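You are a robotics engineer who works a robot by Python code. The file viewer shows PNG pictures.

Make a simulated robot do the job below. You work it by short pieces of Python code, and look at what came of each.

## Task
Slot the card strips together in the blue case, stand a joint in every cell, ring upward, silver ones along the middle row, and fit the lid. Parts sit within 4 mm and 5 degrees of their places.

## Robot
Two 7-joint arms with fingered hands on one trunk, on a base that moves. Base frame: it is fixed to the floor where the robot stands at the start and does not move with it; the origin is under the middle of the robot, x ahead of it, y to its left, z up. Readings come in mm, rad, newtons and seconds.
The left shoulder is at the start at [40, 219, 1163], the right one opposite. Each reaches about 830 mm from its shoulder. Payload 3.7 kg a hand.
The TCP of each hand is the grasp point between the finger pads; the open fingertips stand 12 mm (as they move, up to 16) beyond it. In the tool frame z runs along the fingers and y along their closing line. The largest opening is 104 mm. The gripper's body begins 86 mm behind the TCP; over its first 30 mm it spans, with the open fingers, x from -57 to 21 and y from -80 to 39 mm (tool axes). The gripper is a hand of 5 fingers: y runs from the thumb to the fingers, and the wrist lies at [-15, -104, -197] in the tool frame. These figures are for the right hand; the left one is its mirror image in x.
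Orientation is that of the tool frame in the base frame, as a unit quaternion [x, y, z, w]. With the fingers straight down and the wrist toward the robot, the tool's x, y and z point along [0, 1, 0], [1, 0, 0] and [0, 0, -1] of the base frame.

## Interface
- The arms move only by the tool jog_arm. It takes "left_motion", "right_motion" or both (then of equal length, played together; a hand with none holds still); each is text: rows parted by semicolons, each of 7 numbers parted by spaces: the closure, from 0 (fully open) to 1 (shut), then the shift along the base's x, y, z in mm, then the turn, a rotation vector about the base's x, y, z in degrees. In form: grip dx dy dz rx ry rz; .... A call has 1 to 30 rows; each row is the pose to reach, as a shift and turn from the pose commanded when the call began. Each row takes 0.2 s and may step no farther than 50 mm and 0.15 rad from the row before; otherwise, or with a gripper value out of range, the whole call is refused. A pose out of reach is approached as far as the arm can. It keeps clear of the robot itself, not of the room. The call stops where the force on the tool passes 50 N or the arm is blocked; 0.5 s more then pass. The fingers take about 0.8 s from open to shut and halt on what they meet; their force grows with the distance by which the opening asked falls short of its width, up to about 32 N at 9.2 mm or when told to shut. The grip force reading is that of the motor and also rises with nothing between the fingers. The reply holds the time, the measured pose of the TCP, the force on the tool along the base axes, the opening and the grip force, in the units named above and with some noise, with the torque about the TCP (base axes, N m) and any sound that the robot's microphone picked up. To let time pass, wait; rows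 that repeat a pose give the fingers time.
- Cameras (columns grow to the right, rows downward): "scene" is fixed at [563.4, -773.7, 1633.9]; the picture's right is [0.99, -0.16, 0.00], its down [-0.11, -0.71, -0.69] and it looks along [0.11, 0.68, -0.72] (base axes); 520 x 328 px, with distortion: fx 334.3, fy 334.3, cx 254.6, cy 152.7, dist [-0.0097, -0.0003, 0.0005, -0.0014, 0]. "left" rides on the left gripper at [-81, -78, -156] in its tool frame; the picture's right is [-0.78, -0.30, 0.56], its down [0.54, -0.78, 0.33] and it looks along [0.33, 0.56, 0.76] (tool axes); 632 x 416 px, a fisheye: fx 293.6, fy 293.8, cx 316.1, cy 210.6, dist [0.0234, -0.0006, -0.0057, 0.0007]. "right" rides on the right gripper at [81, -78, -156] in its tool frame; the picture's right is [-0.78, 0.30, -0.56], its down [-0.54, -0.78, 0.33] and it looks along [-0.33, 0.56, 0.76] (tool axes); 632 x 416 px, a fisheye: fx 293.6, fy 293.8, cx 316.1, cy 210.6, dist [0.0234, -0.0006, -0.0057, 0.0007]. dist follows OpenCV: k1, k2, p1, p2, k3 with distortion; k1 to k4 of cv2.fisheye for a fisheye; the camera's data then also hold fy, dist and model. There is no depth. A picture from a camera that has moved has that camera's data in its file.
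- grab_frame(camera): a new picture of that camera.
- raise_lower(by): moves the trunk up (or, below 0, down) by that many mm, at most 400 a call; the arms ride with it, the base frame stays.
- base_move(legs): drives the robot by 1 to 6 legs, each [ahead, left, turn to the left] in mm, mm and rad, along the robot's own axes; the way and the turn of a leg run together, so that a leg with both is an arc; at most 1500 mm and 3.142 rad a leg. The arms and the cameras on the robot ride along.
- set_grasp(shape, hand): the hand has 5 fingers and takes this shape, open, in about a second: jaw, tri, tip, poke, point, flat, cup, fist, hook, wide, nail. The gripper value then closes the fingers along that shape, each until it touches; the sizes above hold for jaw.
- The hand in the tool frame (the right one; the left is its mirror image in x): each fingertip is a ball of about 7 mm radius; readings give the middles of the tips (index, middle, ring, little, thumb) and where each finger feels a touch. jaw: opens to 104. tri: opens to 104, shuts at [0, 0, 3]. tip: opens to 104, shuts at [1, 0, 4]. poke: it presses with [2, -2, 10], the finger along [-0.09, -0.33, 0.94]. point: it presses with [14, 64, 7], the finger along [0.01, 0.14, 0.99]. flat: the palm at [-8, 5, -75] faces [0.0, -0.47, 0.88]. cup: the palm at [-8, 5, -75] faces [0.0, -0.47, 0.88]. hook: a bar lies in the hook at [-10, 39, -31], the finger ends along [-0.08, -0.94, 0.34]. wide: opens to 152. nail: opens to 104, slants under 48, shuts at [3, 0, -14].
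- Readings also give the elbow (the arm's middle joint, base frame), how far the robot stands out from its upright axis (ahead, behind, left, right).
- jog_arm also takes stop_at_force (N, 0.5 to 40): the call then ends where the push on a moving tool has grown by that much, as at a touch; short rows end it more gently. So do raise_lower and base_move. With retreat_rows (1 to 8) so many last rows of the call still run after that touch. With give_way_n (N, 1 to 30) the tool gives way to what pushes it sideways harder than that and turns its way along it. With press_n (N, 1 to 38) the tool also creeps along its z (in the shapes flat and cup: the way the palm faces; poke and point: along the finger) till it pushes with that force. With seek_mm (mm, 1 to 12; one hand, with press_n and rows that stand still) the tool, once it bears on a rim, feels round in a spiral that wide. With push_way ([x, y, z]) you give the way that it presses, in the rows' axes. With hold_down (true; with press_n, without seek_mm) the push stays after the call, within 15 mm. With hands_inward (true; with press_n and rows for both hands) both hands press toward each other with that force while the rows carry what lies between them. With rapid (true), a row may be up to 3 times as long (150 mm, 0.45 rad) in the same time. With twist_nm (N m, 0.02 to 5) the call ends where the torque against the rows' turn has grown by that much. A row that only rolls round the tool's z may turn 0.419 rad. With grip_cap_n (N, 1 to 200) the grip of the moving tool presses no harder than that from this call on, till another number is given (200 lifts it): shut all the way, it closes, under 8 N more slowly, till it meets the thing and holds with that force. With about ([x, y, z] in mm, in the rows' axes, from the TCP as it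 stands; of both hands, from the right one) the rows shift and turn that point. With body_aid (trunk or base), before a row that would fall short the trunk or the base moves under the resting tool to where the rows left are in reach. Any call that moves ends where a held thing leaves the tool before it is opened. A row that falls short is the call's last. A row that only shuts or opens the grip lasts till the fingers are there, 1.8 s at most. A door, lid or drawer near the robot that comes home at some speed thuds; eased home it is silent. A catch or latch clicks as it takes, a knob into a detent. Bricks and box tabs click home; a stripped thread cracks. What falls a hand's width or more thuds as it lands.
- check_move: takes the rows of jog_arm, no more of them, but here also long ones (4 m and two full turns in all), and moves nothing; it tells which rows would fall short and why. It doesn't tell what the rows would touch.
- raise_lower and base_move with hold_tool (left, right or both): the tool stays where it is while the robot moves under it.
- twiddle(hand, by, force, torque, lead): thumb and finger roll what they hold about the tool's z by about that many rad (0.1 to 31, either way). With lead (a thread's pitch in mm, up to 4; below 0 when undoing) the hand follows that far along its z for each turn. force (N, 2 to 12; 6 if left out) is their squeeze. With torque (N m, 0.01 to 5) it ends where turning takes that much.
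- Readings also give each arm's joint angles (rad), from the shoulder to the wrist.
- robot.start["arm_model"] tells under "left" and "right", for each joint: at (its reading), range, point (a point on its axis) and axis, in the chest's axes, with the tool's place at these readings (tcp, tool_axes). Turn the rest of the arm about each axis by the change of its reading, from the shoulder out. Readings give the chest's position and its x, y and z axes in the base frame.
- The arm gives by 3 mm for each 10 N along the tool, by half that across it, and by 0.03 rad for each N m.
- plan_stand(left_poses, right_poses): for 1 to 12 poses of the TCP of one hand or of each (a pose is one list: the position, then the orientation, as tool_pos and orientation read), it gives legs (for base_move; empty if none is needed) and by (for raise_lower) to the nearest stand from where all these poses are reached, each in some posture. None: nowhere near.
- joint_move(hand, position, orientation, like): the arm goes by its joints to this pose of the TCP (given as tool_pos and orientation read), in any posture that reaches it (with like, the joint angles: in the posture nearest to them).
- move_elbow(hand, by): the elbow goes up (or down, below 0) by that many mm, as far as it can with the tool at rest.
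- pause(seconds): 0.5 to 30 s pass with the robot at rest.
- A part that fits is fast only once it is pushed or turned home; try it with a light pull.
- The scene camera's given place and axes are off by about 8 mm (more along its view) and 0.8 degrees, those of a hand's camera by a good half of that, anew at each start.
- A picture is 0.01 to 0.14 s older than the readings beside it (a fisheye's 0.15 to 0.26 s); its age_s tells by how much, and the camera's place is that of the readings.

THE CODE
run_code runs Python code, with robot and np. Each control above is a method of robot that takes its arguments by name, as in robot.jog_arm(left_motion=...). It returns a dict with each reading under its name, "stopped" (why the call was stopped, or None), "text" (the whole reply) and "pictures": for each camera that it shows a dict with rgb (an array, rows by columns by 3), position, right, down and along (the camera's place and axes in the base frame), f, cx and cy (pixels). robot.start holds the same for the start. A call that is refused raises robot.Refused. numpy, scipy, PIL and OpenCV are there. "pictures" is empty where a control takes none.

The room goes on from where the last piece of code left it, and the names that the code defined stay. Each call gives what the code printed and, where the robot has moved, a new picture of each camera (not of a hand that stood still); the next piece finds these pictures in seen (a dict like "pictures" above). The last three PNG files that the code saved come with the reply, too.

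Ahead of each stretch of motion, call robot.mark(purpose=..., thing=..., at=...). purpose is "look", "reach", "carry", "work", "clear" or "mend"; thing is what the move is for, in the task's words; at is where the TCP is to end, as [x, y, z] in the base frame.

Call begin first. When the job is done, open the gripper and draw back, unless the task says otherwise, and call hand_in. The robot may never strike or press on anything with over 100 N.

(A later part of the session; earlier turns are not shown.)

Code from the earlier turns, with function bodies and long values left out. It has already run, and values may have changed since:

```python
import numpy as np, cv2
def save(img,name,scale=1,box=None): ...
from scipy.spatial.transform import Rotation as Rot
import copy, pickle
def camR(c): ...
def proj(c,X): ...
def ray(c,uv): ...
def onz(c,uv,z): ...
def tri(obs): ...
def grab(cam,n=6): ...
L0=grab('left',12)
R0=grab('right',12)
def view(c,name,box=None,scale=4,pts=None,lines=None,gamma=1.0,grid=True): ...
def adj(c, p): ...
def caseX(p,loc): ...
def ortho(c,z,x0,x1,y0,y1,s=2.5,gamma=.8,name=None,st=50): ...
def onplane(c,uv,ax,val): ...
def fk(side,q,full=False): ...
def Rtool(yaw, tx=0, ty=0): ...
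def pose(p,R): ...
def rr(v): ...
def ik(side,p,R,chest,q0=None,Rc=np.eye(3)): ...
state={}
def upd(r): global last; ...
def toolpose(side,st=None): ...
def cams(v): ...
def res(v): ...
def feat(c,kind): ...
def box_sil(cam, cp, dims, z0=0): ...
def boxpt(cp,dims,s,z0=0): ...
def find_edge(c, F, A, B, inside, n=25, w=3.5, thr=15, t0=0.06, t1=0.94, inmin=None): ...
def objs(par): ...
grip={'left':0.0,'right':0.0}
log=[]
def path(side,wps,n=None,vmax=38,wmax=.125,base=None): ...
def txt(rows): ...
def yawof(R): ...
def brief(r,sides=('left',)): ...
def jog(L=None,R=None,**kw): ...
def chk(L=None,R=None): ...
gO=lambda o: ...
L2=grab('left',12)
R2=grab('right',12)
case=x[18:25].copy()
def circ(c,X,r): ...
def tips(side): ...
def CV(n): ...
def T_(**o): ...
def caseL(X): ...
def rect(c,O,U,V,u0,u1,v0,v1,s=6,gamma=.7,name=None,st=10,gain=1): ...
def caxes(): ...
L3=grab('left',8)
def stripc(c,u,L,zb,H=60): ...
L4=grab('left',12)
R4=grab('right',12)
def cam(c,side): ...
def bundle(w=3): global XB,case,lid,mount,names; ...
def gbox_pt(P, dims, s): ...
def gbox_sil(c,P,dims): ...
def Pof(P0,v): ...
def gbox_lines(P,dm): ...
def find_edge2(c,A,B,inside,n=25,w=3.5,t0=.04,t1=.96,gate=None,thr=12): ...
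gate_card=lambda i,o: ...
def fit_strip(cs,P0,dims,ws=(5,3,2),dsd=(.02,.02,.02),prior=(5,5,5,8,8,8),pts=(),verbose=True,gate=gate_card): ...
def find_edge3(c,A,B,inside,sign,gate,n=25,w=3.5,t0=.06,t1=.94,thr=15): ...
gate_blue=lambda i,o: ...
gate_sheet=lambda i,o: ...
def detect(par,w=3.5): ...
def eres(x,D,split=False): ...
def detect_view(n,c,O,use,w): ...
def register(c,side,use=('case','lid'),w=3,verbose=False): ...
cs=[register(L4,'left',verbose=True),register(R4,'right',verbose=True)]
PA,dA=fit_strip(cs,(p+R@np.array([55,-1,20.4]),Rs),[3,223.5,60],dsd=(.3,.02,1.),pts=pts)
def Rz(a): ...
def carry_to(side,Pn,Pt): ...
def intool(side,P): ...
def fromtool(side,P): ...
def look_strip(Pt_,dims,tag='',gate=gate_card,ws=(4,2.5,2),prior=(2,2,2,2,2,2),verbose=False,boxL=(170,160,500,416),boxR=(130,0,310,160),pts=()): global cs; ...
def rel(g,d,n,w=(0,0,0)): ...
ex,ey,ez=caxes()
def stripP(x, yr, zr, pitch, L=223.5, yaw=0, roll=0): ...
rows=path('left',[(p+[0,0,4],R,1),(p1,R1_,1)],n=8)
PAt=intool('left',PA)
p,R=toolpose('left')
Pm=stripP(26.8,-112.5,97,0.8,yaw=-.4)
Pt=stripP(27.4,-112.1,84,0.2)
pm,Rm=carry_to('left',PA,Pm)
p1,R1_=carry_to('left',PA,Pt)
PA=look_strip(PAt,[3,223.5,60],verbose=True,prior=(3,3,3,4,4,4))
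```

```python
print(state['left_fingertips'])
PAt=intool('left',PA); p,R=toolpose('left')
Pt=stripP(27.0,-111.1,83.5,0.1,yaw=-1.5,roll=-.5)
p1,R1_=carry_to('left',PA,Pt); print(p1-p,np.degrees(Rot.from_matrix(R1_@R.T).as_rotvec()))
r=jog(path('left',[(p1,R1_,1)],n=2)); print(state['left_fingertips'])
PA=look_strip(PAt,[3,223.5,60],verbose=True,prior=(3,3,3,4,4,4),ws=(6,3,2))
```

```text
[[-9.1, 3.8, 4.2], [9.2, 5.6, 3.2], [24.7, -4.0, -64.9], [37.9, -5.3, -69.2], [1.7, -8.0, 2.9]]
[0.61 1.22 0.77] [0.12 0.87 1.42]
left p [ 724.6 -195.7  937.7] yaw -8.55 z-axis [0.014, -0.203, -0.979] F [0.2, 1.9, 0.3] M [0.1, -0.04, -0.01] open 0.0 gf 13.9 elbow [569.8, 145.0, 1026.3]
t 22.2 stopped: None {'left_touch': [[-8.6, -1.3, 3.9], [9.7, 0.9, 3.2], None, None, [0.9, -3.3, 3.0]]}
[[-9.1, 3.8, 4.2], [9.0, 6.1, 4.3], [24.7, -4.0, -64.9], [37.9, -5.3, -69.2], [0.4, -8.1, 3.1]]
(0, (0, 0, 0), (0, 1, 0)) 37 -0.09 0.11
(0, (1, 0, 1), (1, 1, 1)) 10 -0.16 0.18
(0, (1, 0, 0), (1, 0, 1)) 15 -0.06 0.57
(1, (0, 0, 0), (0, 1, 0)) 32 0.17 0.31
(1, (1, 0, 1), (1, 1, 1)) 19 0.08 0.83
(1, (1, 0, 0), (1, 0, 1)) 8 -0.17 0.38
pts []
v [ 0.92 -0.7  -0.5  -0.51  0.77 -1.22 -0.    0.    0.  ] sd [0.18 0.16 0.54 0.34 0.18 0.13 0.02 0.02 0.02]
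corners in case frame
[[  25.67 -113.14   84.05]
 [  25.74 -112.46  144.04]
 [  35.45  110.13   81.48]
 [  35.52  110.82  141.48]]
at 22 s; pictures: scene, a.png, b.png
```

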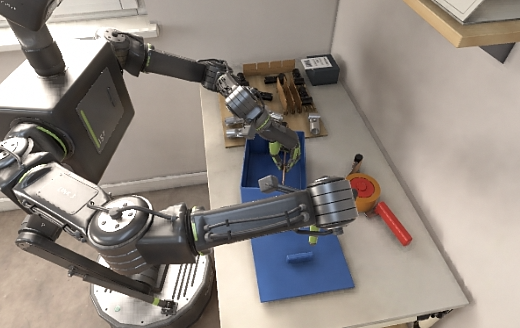

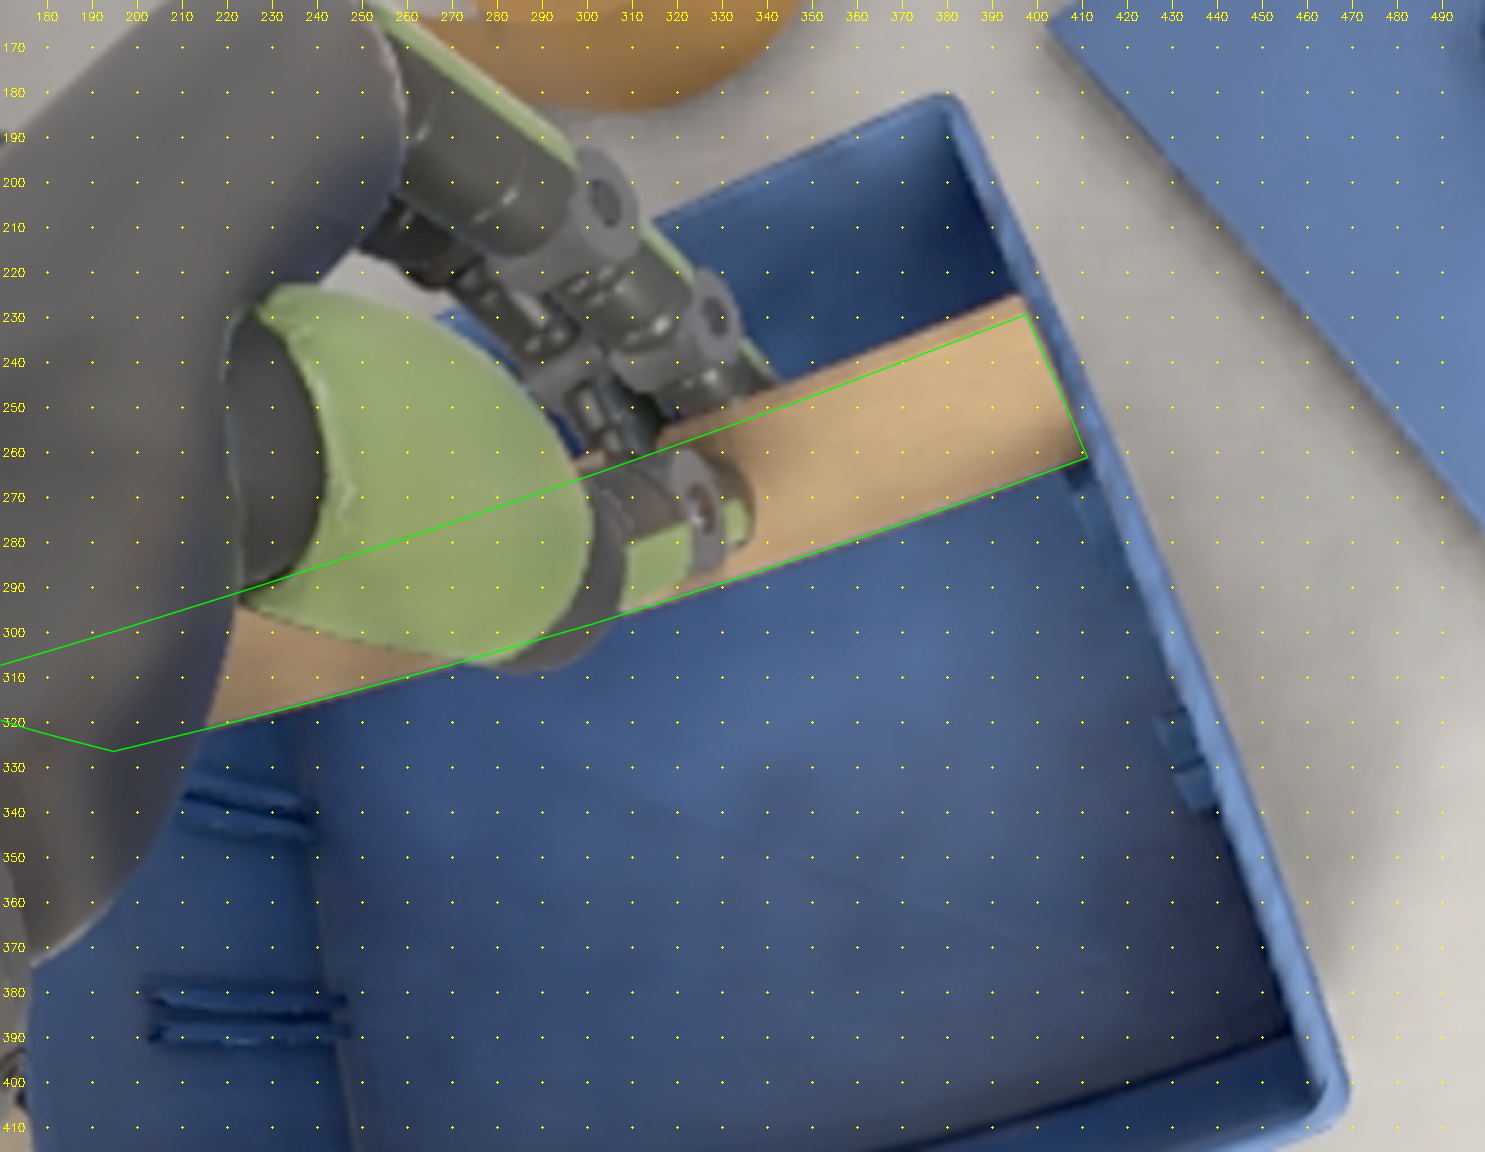

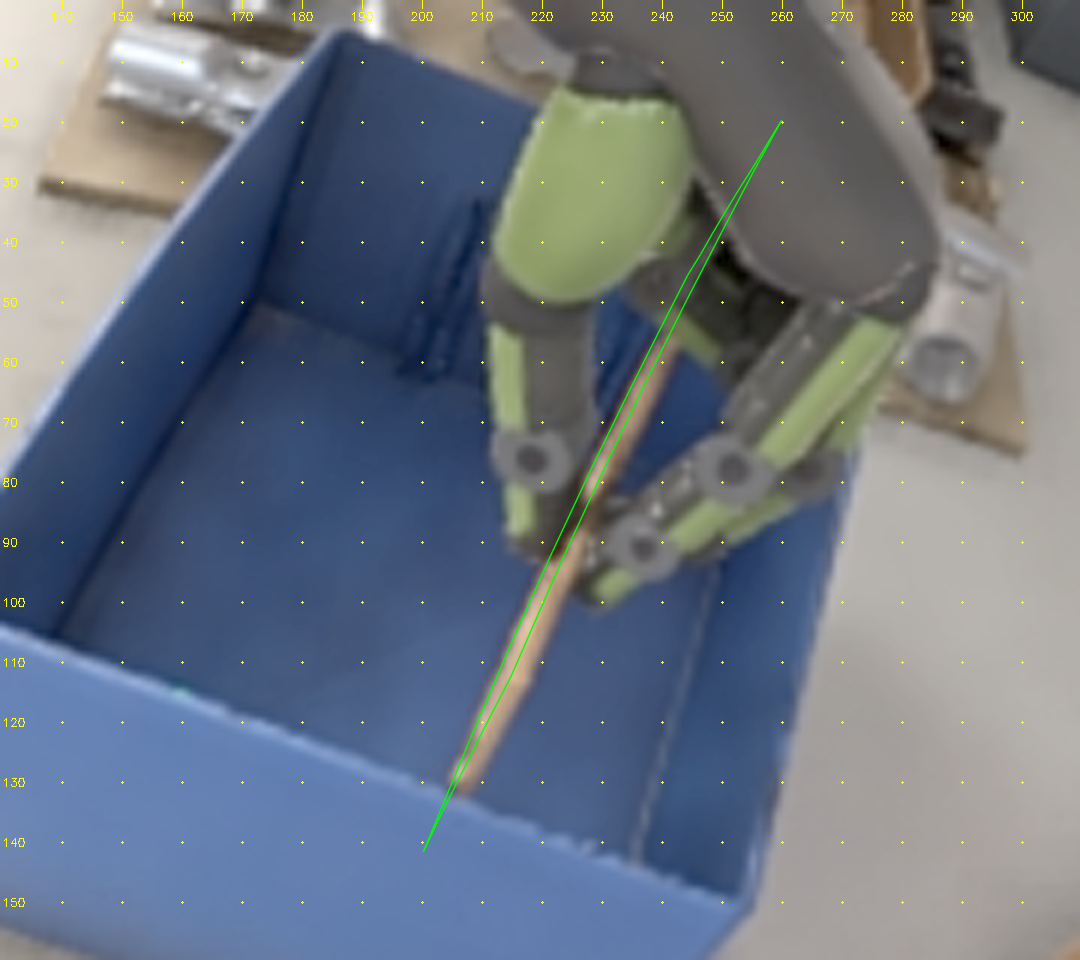

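```python
PAt=intool('left',PA); p,R=toolpose('left')
r=jog(rel(1,ey*2.2+ex*.3+[0,0,7],2)); print(state['left_fingertips'])
PA=look_strip(PAt,[3,223.5,60],verbose=True,prior=(3,3,3,4,4,4),ws=(8,4,2))
```

```text
left p [ 728.9 -192.6  947.1] yaw -8.46 z-axis [0.016, -0.202, -0.979] F [1.1, 0.3, -0.3] M [0.02, -0.04, -0.01] open 0.0 gf 14.0 elbow [571.1, 147.5, 1028.5]
t 22.9 stopped: None {'left_touch': [[-8.7, -0.9, 3.2], [9.5, 1.0, 3.1], None, None, [0.3, -3.1, 2.3]]}
[[-9.1, 3.8, 4.2], [9.0, 6.1, 4.3], [24.7, -4.0, -64.9], [37.9, -5.3, -69.2], [0.4, -8.1, 3.1]]
(0, (0, 0, 0), (0, 1, 0)) 39 -0.02 0.08
(0, (1, 0, 1), (1, 1, 1)) 9 -0.06 0.18
(0, (1, 0, 0), (1, 0, 1)) 15 0.05 0.37
(1, (0, 0, 0), (0, 1, 0)) 35 -0.04 0.27
(1, (1, 0, 1), (1, 1, 1)) 19 0.05 0.72
(1, (1, 0, 0), (1, 0, 1)) 11 -0.28 0.37
pts []
v [-4.1  -1.91 -4.93 -1.31 -0.06  0.94  0.    0.    0.  ] sd [0.18 0.15 0.53 0.32 0.18 0.12 0.02 0.02 0.02]
corners in case frame
[[  27.75 -112.52   90.88]
 [  27.37 -110.62  150.85]
 [  33.5   110.79   83.83]
 [  33.12  112.69  143.8 ]]
at 23 s; pictures: scene, left, a.png, b.png
```

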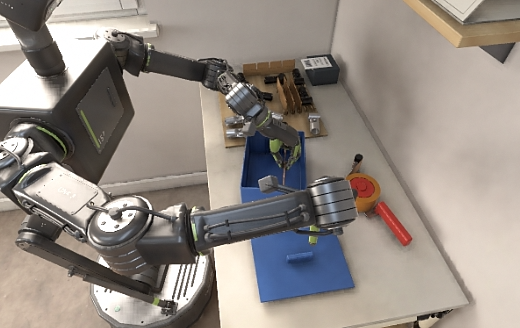

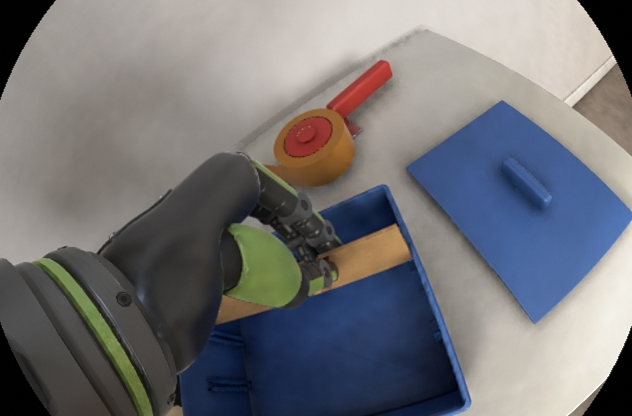

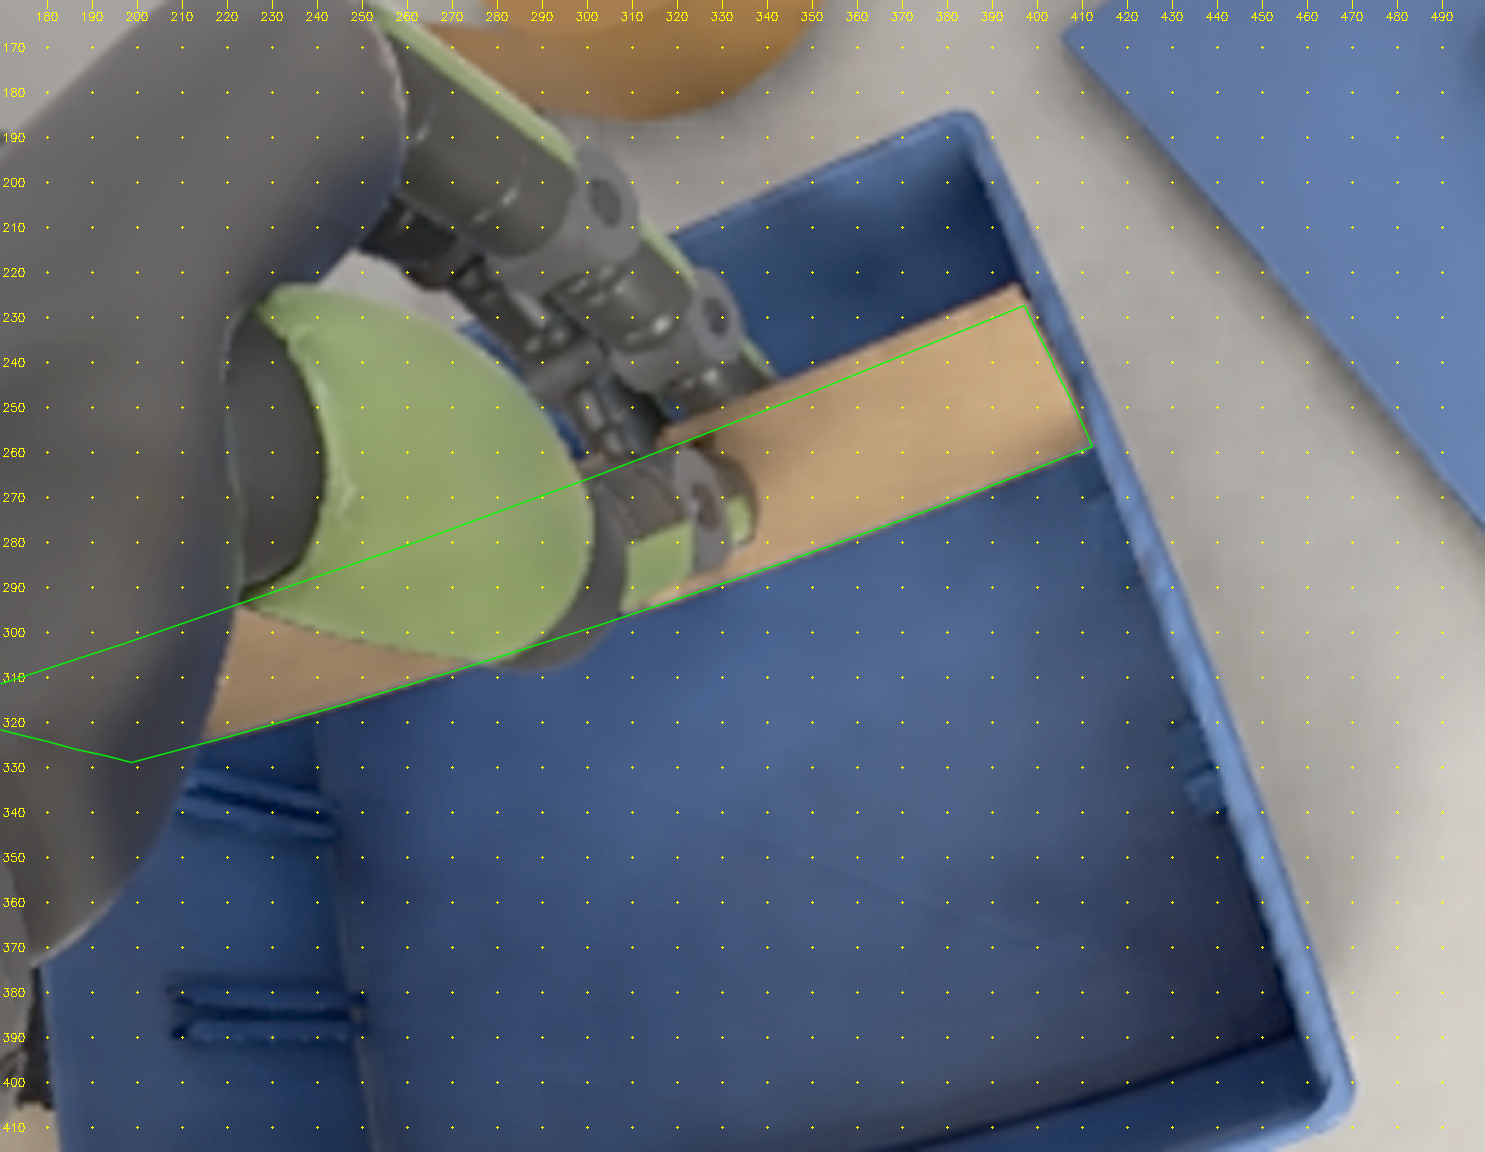

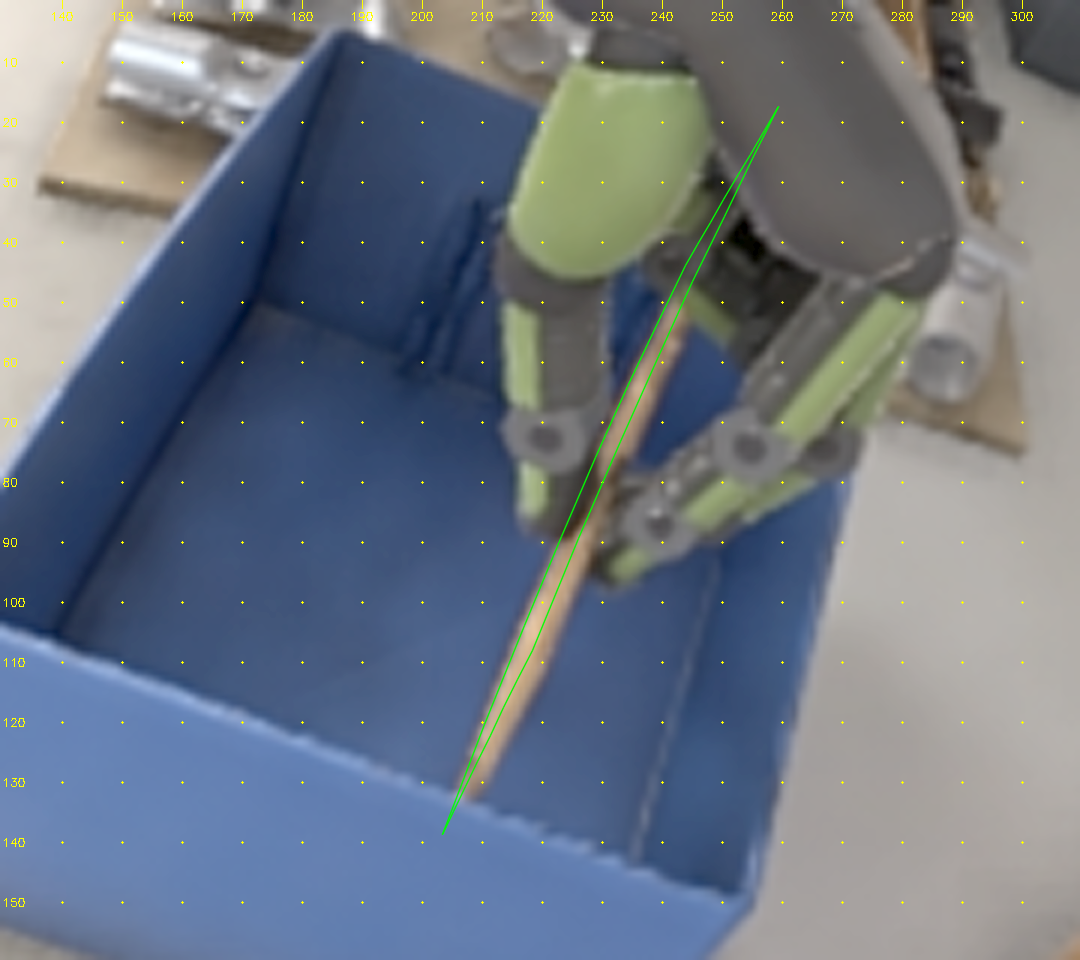

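```python
rows_=[]
for l in log:
    for sd in('left',):
        if sd in l['pictures']:
            c=l['pictures'][sd]; p,R=toolpose(sd,l); rows_.append(np.concatenate([(c['position']-p)@R,(camR(c)@R).ravel()]))
            print(l['time'],(c['position']-p)@R,c['position'],p)
print([ (l['time'],list(l['pictures'])) for l in log])
print(robot.grab_frame(camera='left')['pictures']['left']['position'])
```

```text
[(6.9, []), (9.6, []), (14.2, []), (15.4, []), (17.9, []), (20.0, []), (21.4, []), (22.2, []), (22.9, [])]
[ 634.9 -230.  1111.6]
at 23 s; pictures: none, as the robot has not moved
```

```python
cur=robot.grab_frame(camera='left')['pictures']['left']
smp=[('left',L0,robot.start),('left',L2,log[0]),('left',L3,log[1]),('left',L4,log[2]),('left',cur,log[-1]),('right',R0,robot.start),('right',R2,log[0])]
curR=robot.grab_frame(camera='right')['pictures']['right']
smp+=[('right',curR,l) for l in log[1:]]
A_=[];B_=[]
for sd,c,st in smp:
    p,R=toolpose(sd,st); t=(c['position']-p)@R; M=camR(c)@R
    if sd=='right':
        t=t*[-1,1,1]; M=np.diag([-1,1,1])@M@np.diag([-1,1,1])
    A_.append(t);B_.append(M); print(sd,t,np.degrees(Rot.from_matrix(M@B_[0].T).as_rotvec()),p)
print(R2['position'],R4['position'],curR['position'])
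print(np.mean(A_,0),np.std(A_,0)); Mm=Rot.from_matrix(np.array(B_)).mean().as_matrix(); print(Mm.round(4))
d=-np.mean(A_,0); 
```

```text
left [ -80.5   -78.34 -156.18] [0. 0. 0.] [ 500.6  301.  1130.2]
left [ -81.25  -76.69 -156.97] [ 0.2   0.25 -0.02] [860.1 125.9 936.2]
left [ -79.58  -77.19 -155.68] [ 0.17 -0.01 -0.07] [855.9 122.1 862. ]
left [ -81.26  -76.61 -156.13] [ 0.06  0.17 -0.11] [ 726.4 -192.   977.4]
left [ -83.    -79.81 -155.04] [ 0.16  0.16 -0.06] [ 728.9 -192.6  947.1]
right [ -80.    -78.94 -155.78] [0.08 0.24 0.09] [ 417.5  -86.7 1077.4]
right [ -81.91  -76.87 -154.79] [0.24 0.15 0.09] [ 744.8 -428.2 1046.2]
right [ -81.47  -78.23 -154.59] [0.05 0.09 0.17] [ 744.9 -428.1 1046.1]
right [ -80.56  -78.05 -155.5 ] [0.15 0.05 0.12] [ 744.1 -427.5 1045.3]
right [ -80.66  -77.88 -155.5 ] [0.15 0.05 0.12] [ 744.1 -427.7 1045.3]
right [ -80.57  -77.83 -155.5 ] [0.15 0.05 0.12] [ 744.  -427.7 1045.3]
right [ -80.53  -78.5  -155.5 ] [0.15 0.05 0.12] [ 744.3 -427.1 1045.3]
right [ -80.81  -77.62 -155.  ] [0.15 0.05 0.12] [ 744.1 -428.  1045.8]
right [ -81.    -77.49 -155.1 ] [0.15 0.05 0.12] [ 744.2 -428.2 1045.7]
right [ -80.92  -77.22 -155.1 ] [0.15 0.05 0.12] [ 744.  -428.4 1045.7]
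[ 635.2 -453.4 1200.9] [ 635.3 -454.7 1200.8] [ 635.  -454.7 1200.6]
[ -80.94  -77.82 -155.49] [0.78 0.84 0.59]
[[-0.78 -0.3   0.56]
 [ 0.53 -0.78  0.33]
 [ 0.33  0.56  0.76]]
at 23 s; pictures: none, as the robot has not moved
```

```python
import time
Mcam={'left':Mm,'right':np.diag([-1,1,1])@Mm@np.diag([-1,1,1])}
tcam={'left':np.array([-80.8,-77.7,-155.6]),'right':np.array([80.8,-77.7,-155.6])}
TP={}
def tool_of(c,side):
    R=camR(c).T@Mcam[side]; return c['position']-R@tcam[side],R
def refresh(sides=('left','right')):
    for sd in sides: TP[sd]=tool_of(robot.grab_frame(camera=sd)['pictures'][sd],sd)
def toolpose(side,st=None):
    if st is not None: return np.array(st[side+'_tool_pos'],float),Rot.from_quat(st[side+'_orientation']).as_matrix()
    return TP[side][0].copy(),TP[side][1].copy()
def jog(L=None,R=None,settle=.5,**kw):
    a={}
    if L is not None: a['left_motion']=txt(L)
    if R is not None: a['right_motion']=txt(R)
    r=upd(robot.jog_arm(**a,**kw))
    if L is not None: grip['left']=L[-1][0]
    if R is not None: grip['right']=R[-1][0]
    time.sleep(settle); refresh()
    log.append({k:v for k,v in r.items() if k!='pictures'}); log[-1]['TP']=copy.deepcopy(TP)
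    brief(r,[s for s,m in(('left',L),('right',R)) if m is not None]); return r
refresh(); print(TP['left'][0])
PAt=intool('left',PA); p,R=toolpose('left')
Pt=stripP(27.5,-111.9,87,0.0)
p1,R1_=carry_to('left',PA,Pt); print(p1-p,np.degrees(Rot.from_matrix(R1_@R.T).as_rotvec()))
r=jog(path('left',[(p1,R1_,1)],n=2)); print(toolpose('left')[0]-p1,state['left_tool_pos'])
PA=look_strip(PAt,[3,223.5,60],verbose=False,prior=(3,3,3,4,4,4),ws=(6,3,2))
```

```text
[ 726.55 -194.24  946.98]
[-1.49 -0.69 -2.16] [ 1.85 -0.04  1.47]
left p [ 725.22 -194.95  943.6 ] yaw -7.13 z-axis [0.02, -0.174, -0.985] F [1.4, 0.8, 0.5] M [0.06, 0.04, 0.0] open 0.0 gf 13.6 elbow [568.9, 140.0, 1031.4]
t 23.7 stopped: None {'left_touch': [[-9.0, -1.2, 4.3], [8.8, 1.2, 2.7], None, None, [0.2, -4.2, 3.5]]}
[ 0.16 -0.03 -1.23] [724.9, -194.4, 942.8]
corners in case frame
[[  27.06 -112.75   90.13]
 [  26.51 -111.55  150.11]
 [  27.01  110.71   85.67]
 [  26.46  111.9   145.66]]
at 24 s; pictures: scene, left, a.png, b.png
```

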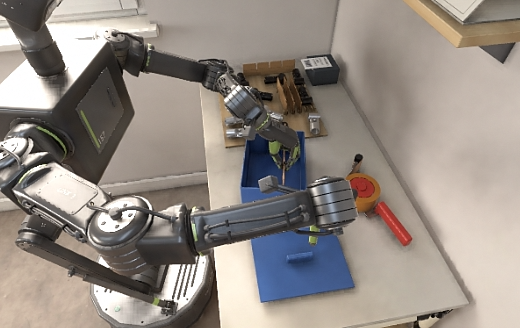

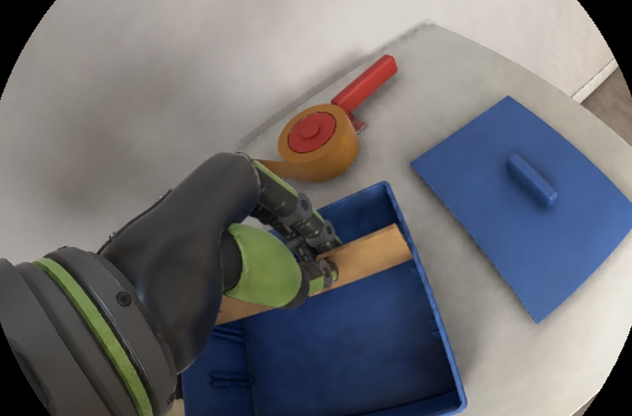

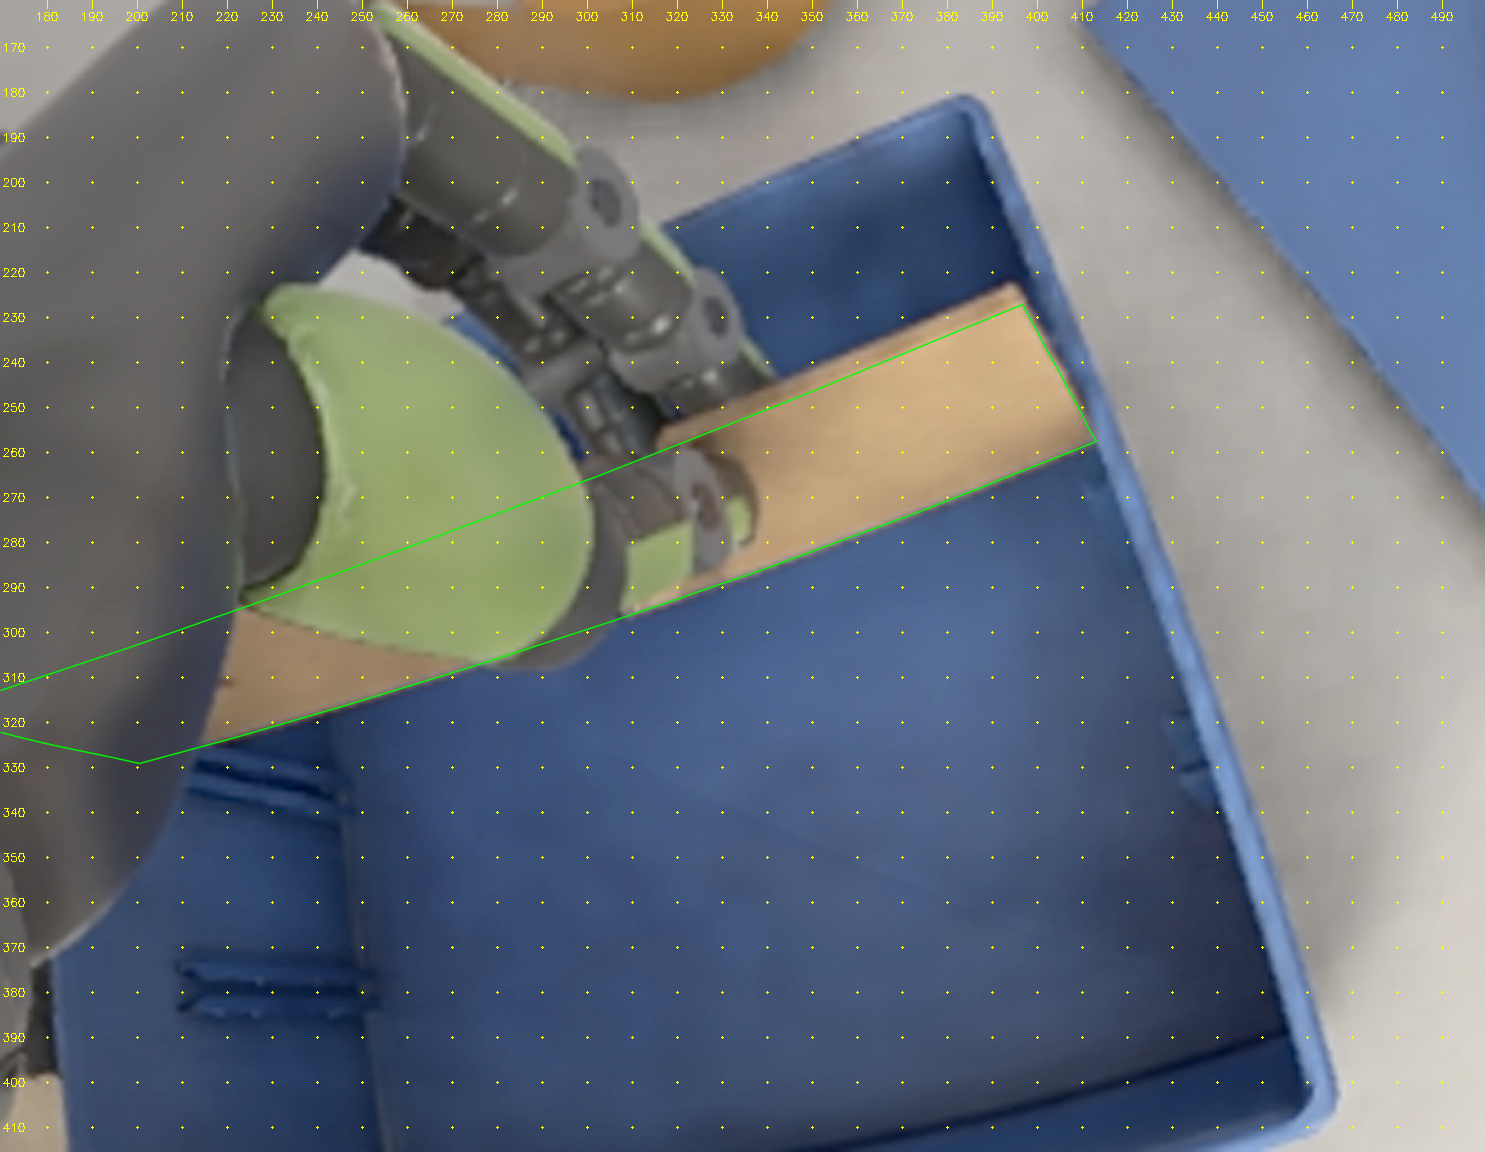

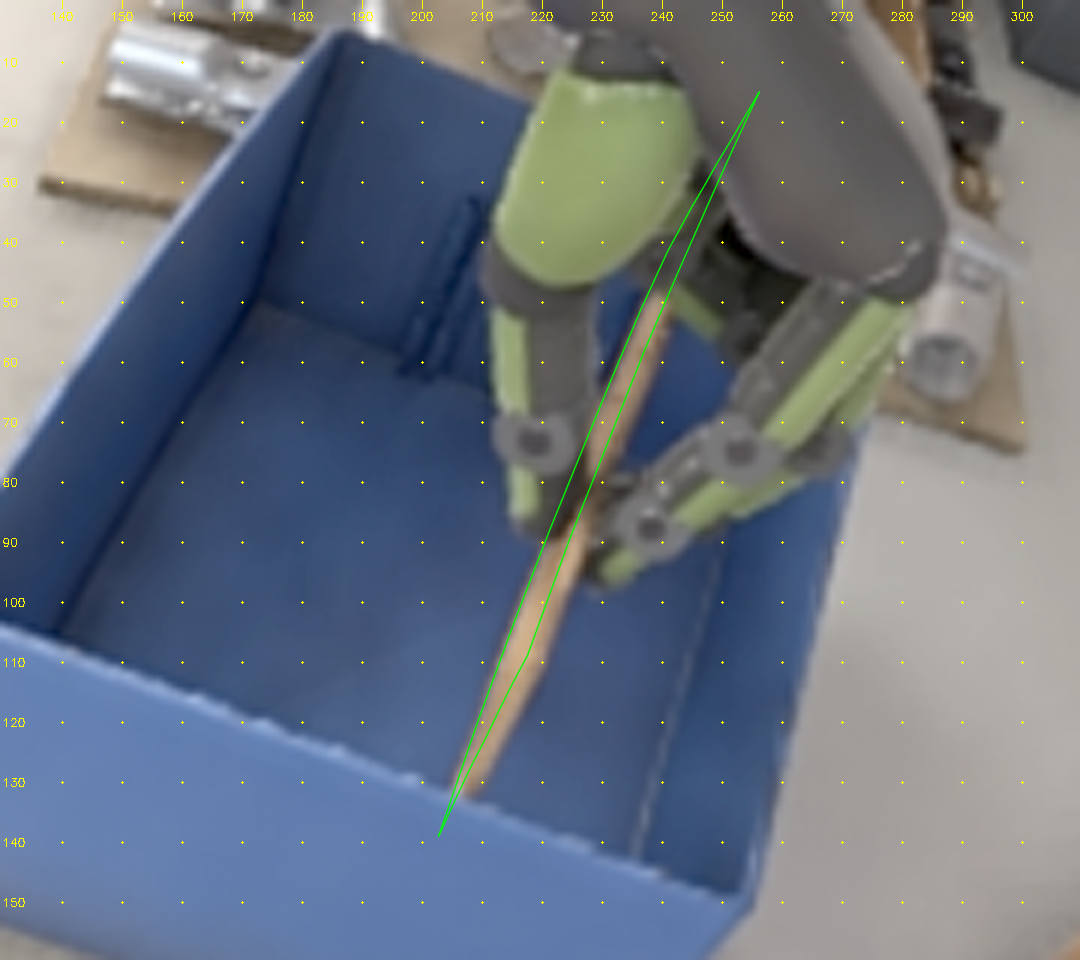

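```python
PAt=intool('left',PA); p,R=toolpose('left')
Pt=stripP(27.4,-111.9,62,-0.2)
p1,R1_=carry_to('left',PA,Pt); print(p1-p,np.degrees(Rot.from_matrix(R1_@R.T).as_rotvec()))
r=jog(path('left',[(p1,R1_,1)],n=5),stop_at_force=4)
PA=look_strip(PAt,[3,223.5,60],verbose=False,prior=(3,3,3,4,4,4),ws=(6,3,2))
```

```text
[  0.8   -0.15 -27.25] [ 1.04  0.3  -0.02]
left p [ 724.94 -197.04  922.13] yaw -7.45 z-axis [0.013, -0.16, -0.987] F [-1.3, -3.3, 1.3] M [0.1, 0.02, -0.01] open 0.0 gf 14.2 elbow [569.5, 138.4, 1018.9]
t 25.5 stopped: stopped in row 5 (left hand): the force on the tool changed by as much as was asked; the commanded pose now lies on the row's line, as far along as the tool got {'left_touch': [[-6.6, -0.5, 4.7], [9.2, 0.9, 3.1], None, None, [0.6, -3.0, 2.8]]}
corners in case frame
[[  27.79 -110.49   64.24]
 [  29.04 -114.38  124.1 ]
 [  20.24  112.41   78.89]
 [  21.5   108.51  138.75]]
at 26 s; pictures: scene, left, a.png, b.png
```

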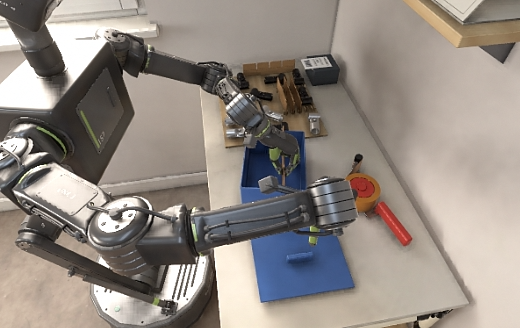

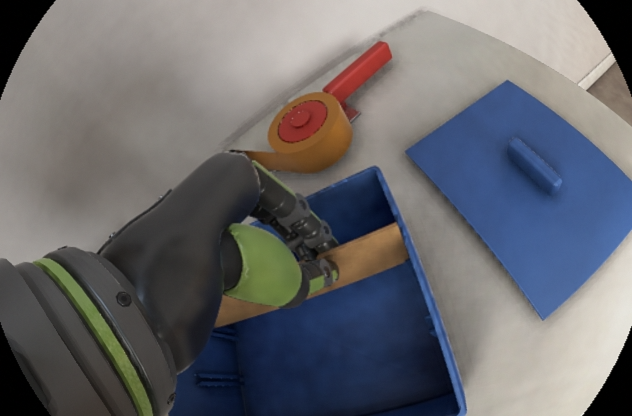

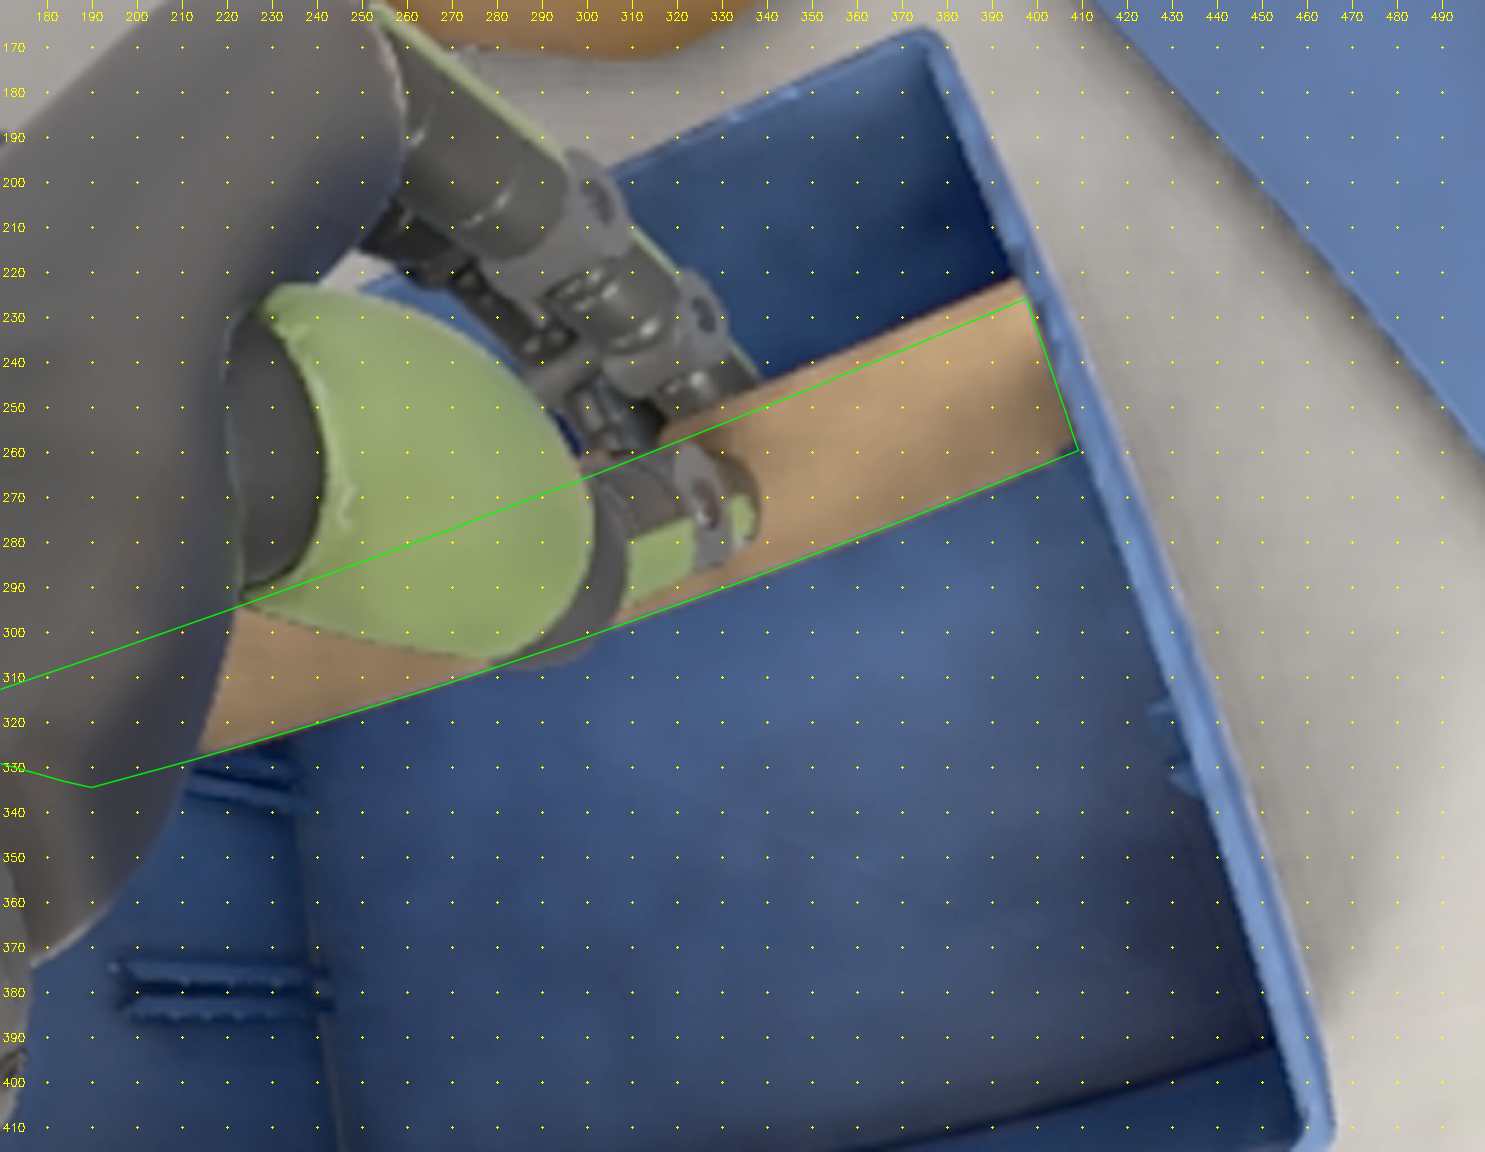

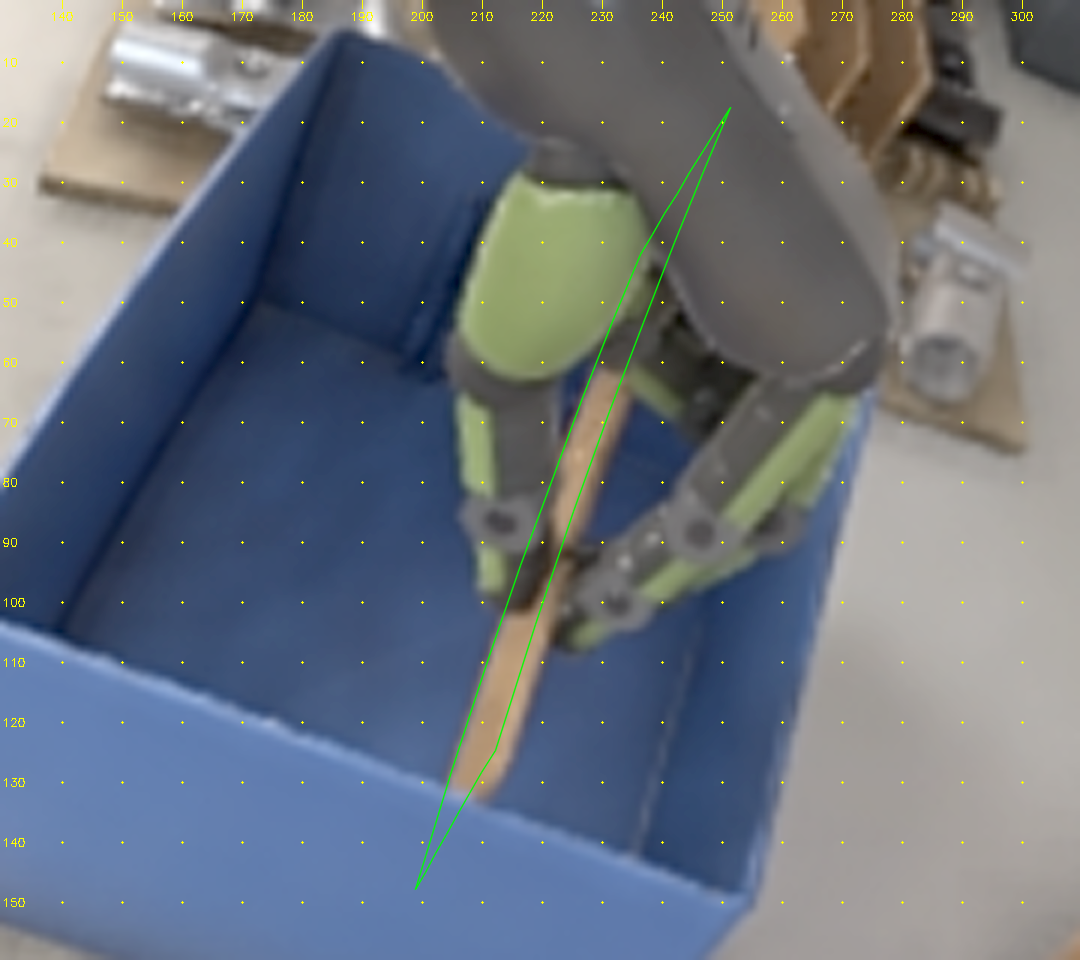

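```python
print(state['left_fingertips'])
PAt=intool('left',PA); p,R=toolpose('left')
robot.mark(purpose='mend',thing='long card strip',at=[726,-196,930])
Pm=stripP(27.5,-111.0,71,2.7,yaw=1.6); Pt=stripP(27.5,-111.4,72,2.4,yaw=0.1)
pm,Rm=carry_to('left',PA,Pm);p1,R1_=carry_to('left',PA,Pt); print(p1-p,np.degrees(Rot.from_matrix(R1_@R.T).as_rotvec()))
r=jog(path('left',[(pm,Rm,1),(p1,R1_,1)],n=3)); print(state['left_fingertips'])
PA=look_strip(PAt,[3,223.5,60],verbose=True,prior=(3,3,3,4,4,4),ws=(6,3,2))
```

```text
[[-6.6, 4.7, 4.2], [9.0, 6.2, 3.0], [24.7, -4.0, -64.9], [37.9, -5.3, -69.2], [0.3, -8.3, 3.0]]
[0.44 0.19 6.59] [-1.55 -0.76 -1.9 ]
left p [ 725.67 -193.39  928.4 ] yaw -8.79 z-axis [0.02, -0.18, -0.983] F [-0.8, -2.1, 1.1] M [0.03, -0.02, 0.01] open 0.0 gf 13.6 elbow [567.5, 148.3, 1020.1]
t 26.5 stopped: None {'left_touch': [[-7.5, -0.8, 4.7], [9.1, 1.3, 2.1], None, None, [-0.2, -3.2, 3.0]]}
[[-6.6, 4.7, 4.2], [9.1, 5.2, 2.5], [24.7, -4.0, -64.9], [37.9, -5.3, -69.2], [1.1, -7.9, 3.4]]
(0, (0, 0, 0), (0, 1, 0)) 42 -0.03 0.11
(0, (1, 0, 1), (1, 1, 1)) 8 -0.13 0.1
(0, (0, 0, 0), (0, 0, 1)) 15 0.03 0.11
(1, (0, 0, 0), (0, 1, 0)) 26 0.09 0.18
(1, (1, 0, 1), (1, 1, 1)) 18 0.67 1.17
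(1, (1, 0, 0), (1, 0, 1)) 7 -1.08 1.48
pts []
v [-2.24 -1.6  -0.8  -1.71 -0.15  1.4   0.    0.    0.  ] sd [0.26 0.13 0.64 0.35 0.2  0.14 0.02 0.02 0.02]
corners in case frame
[[  28.46 -110.62   73.75]
 [  28.19 -111.79  133.74]
 [  20.62  112.7    78.07]
 [  20.35  111.53  138.06]]
at 27 s; pictures: scene, left, a.png, b.png
```

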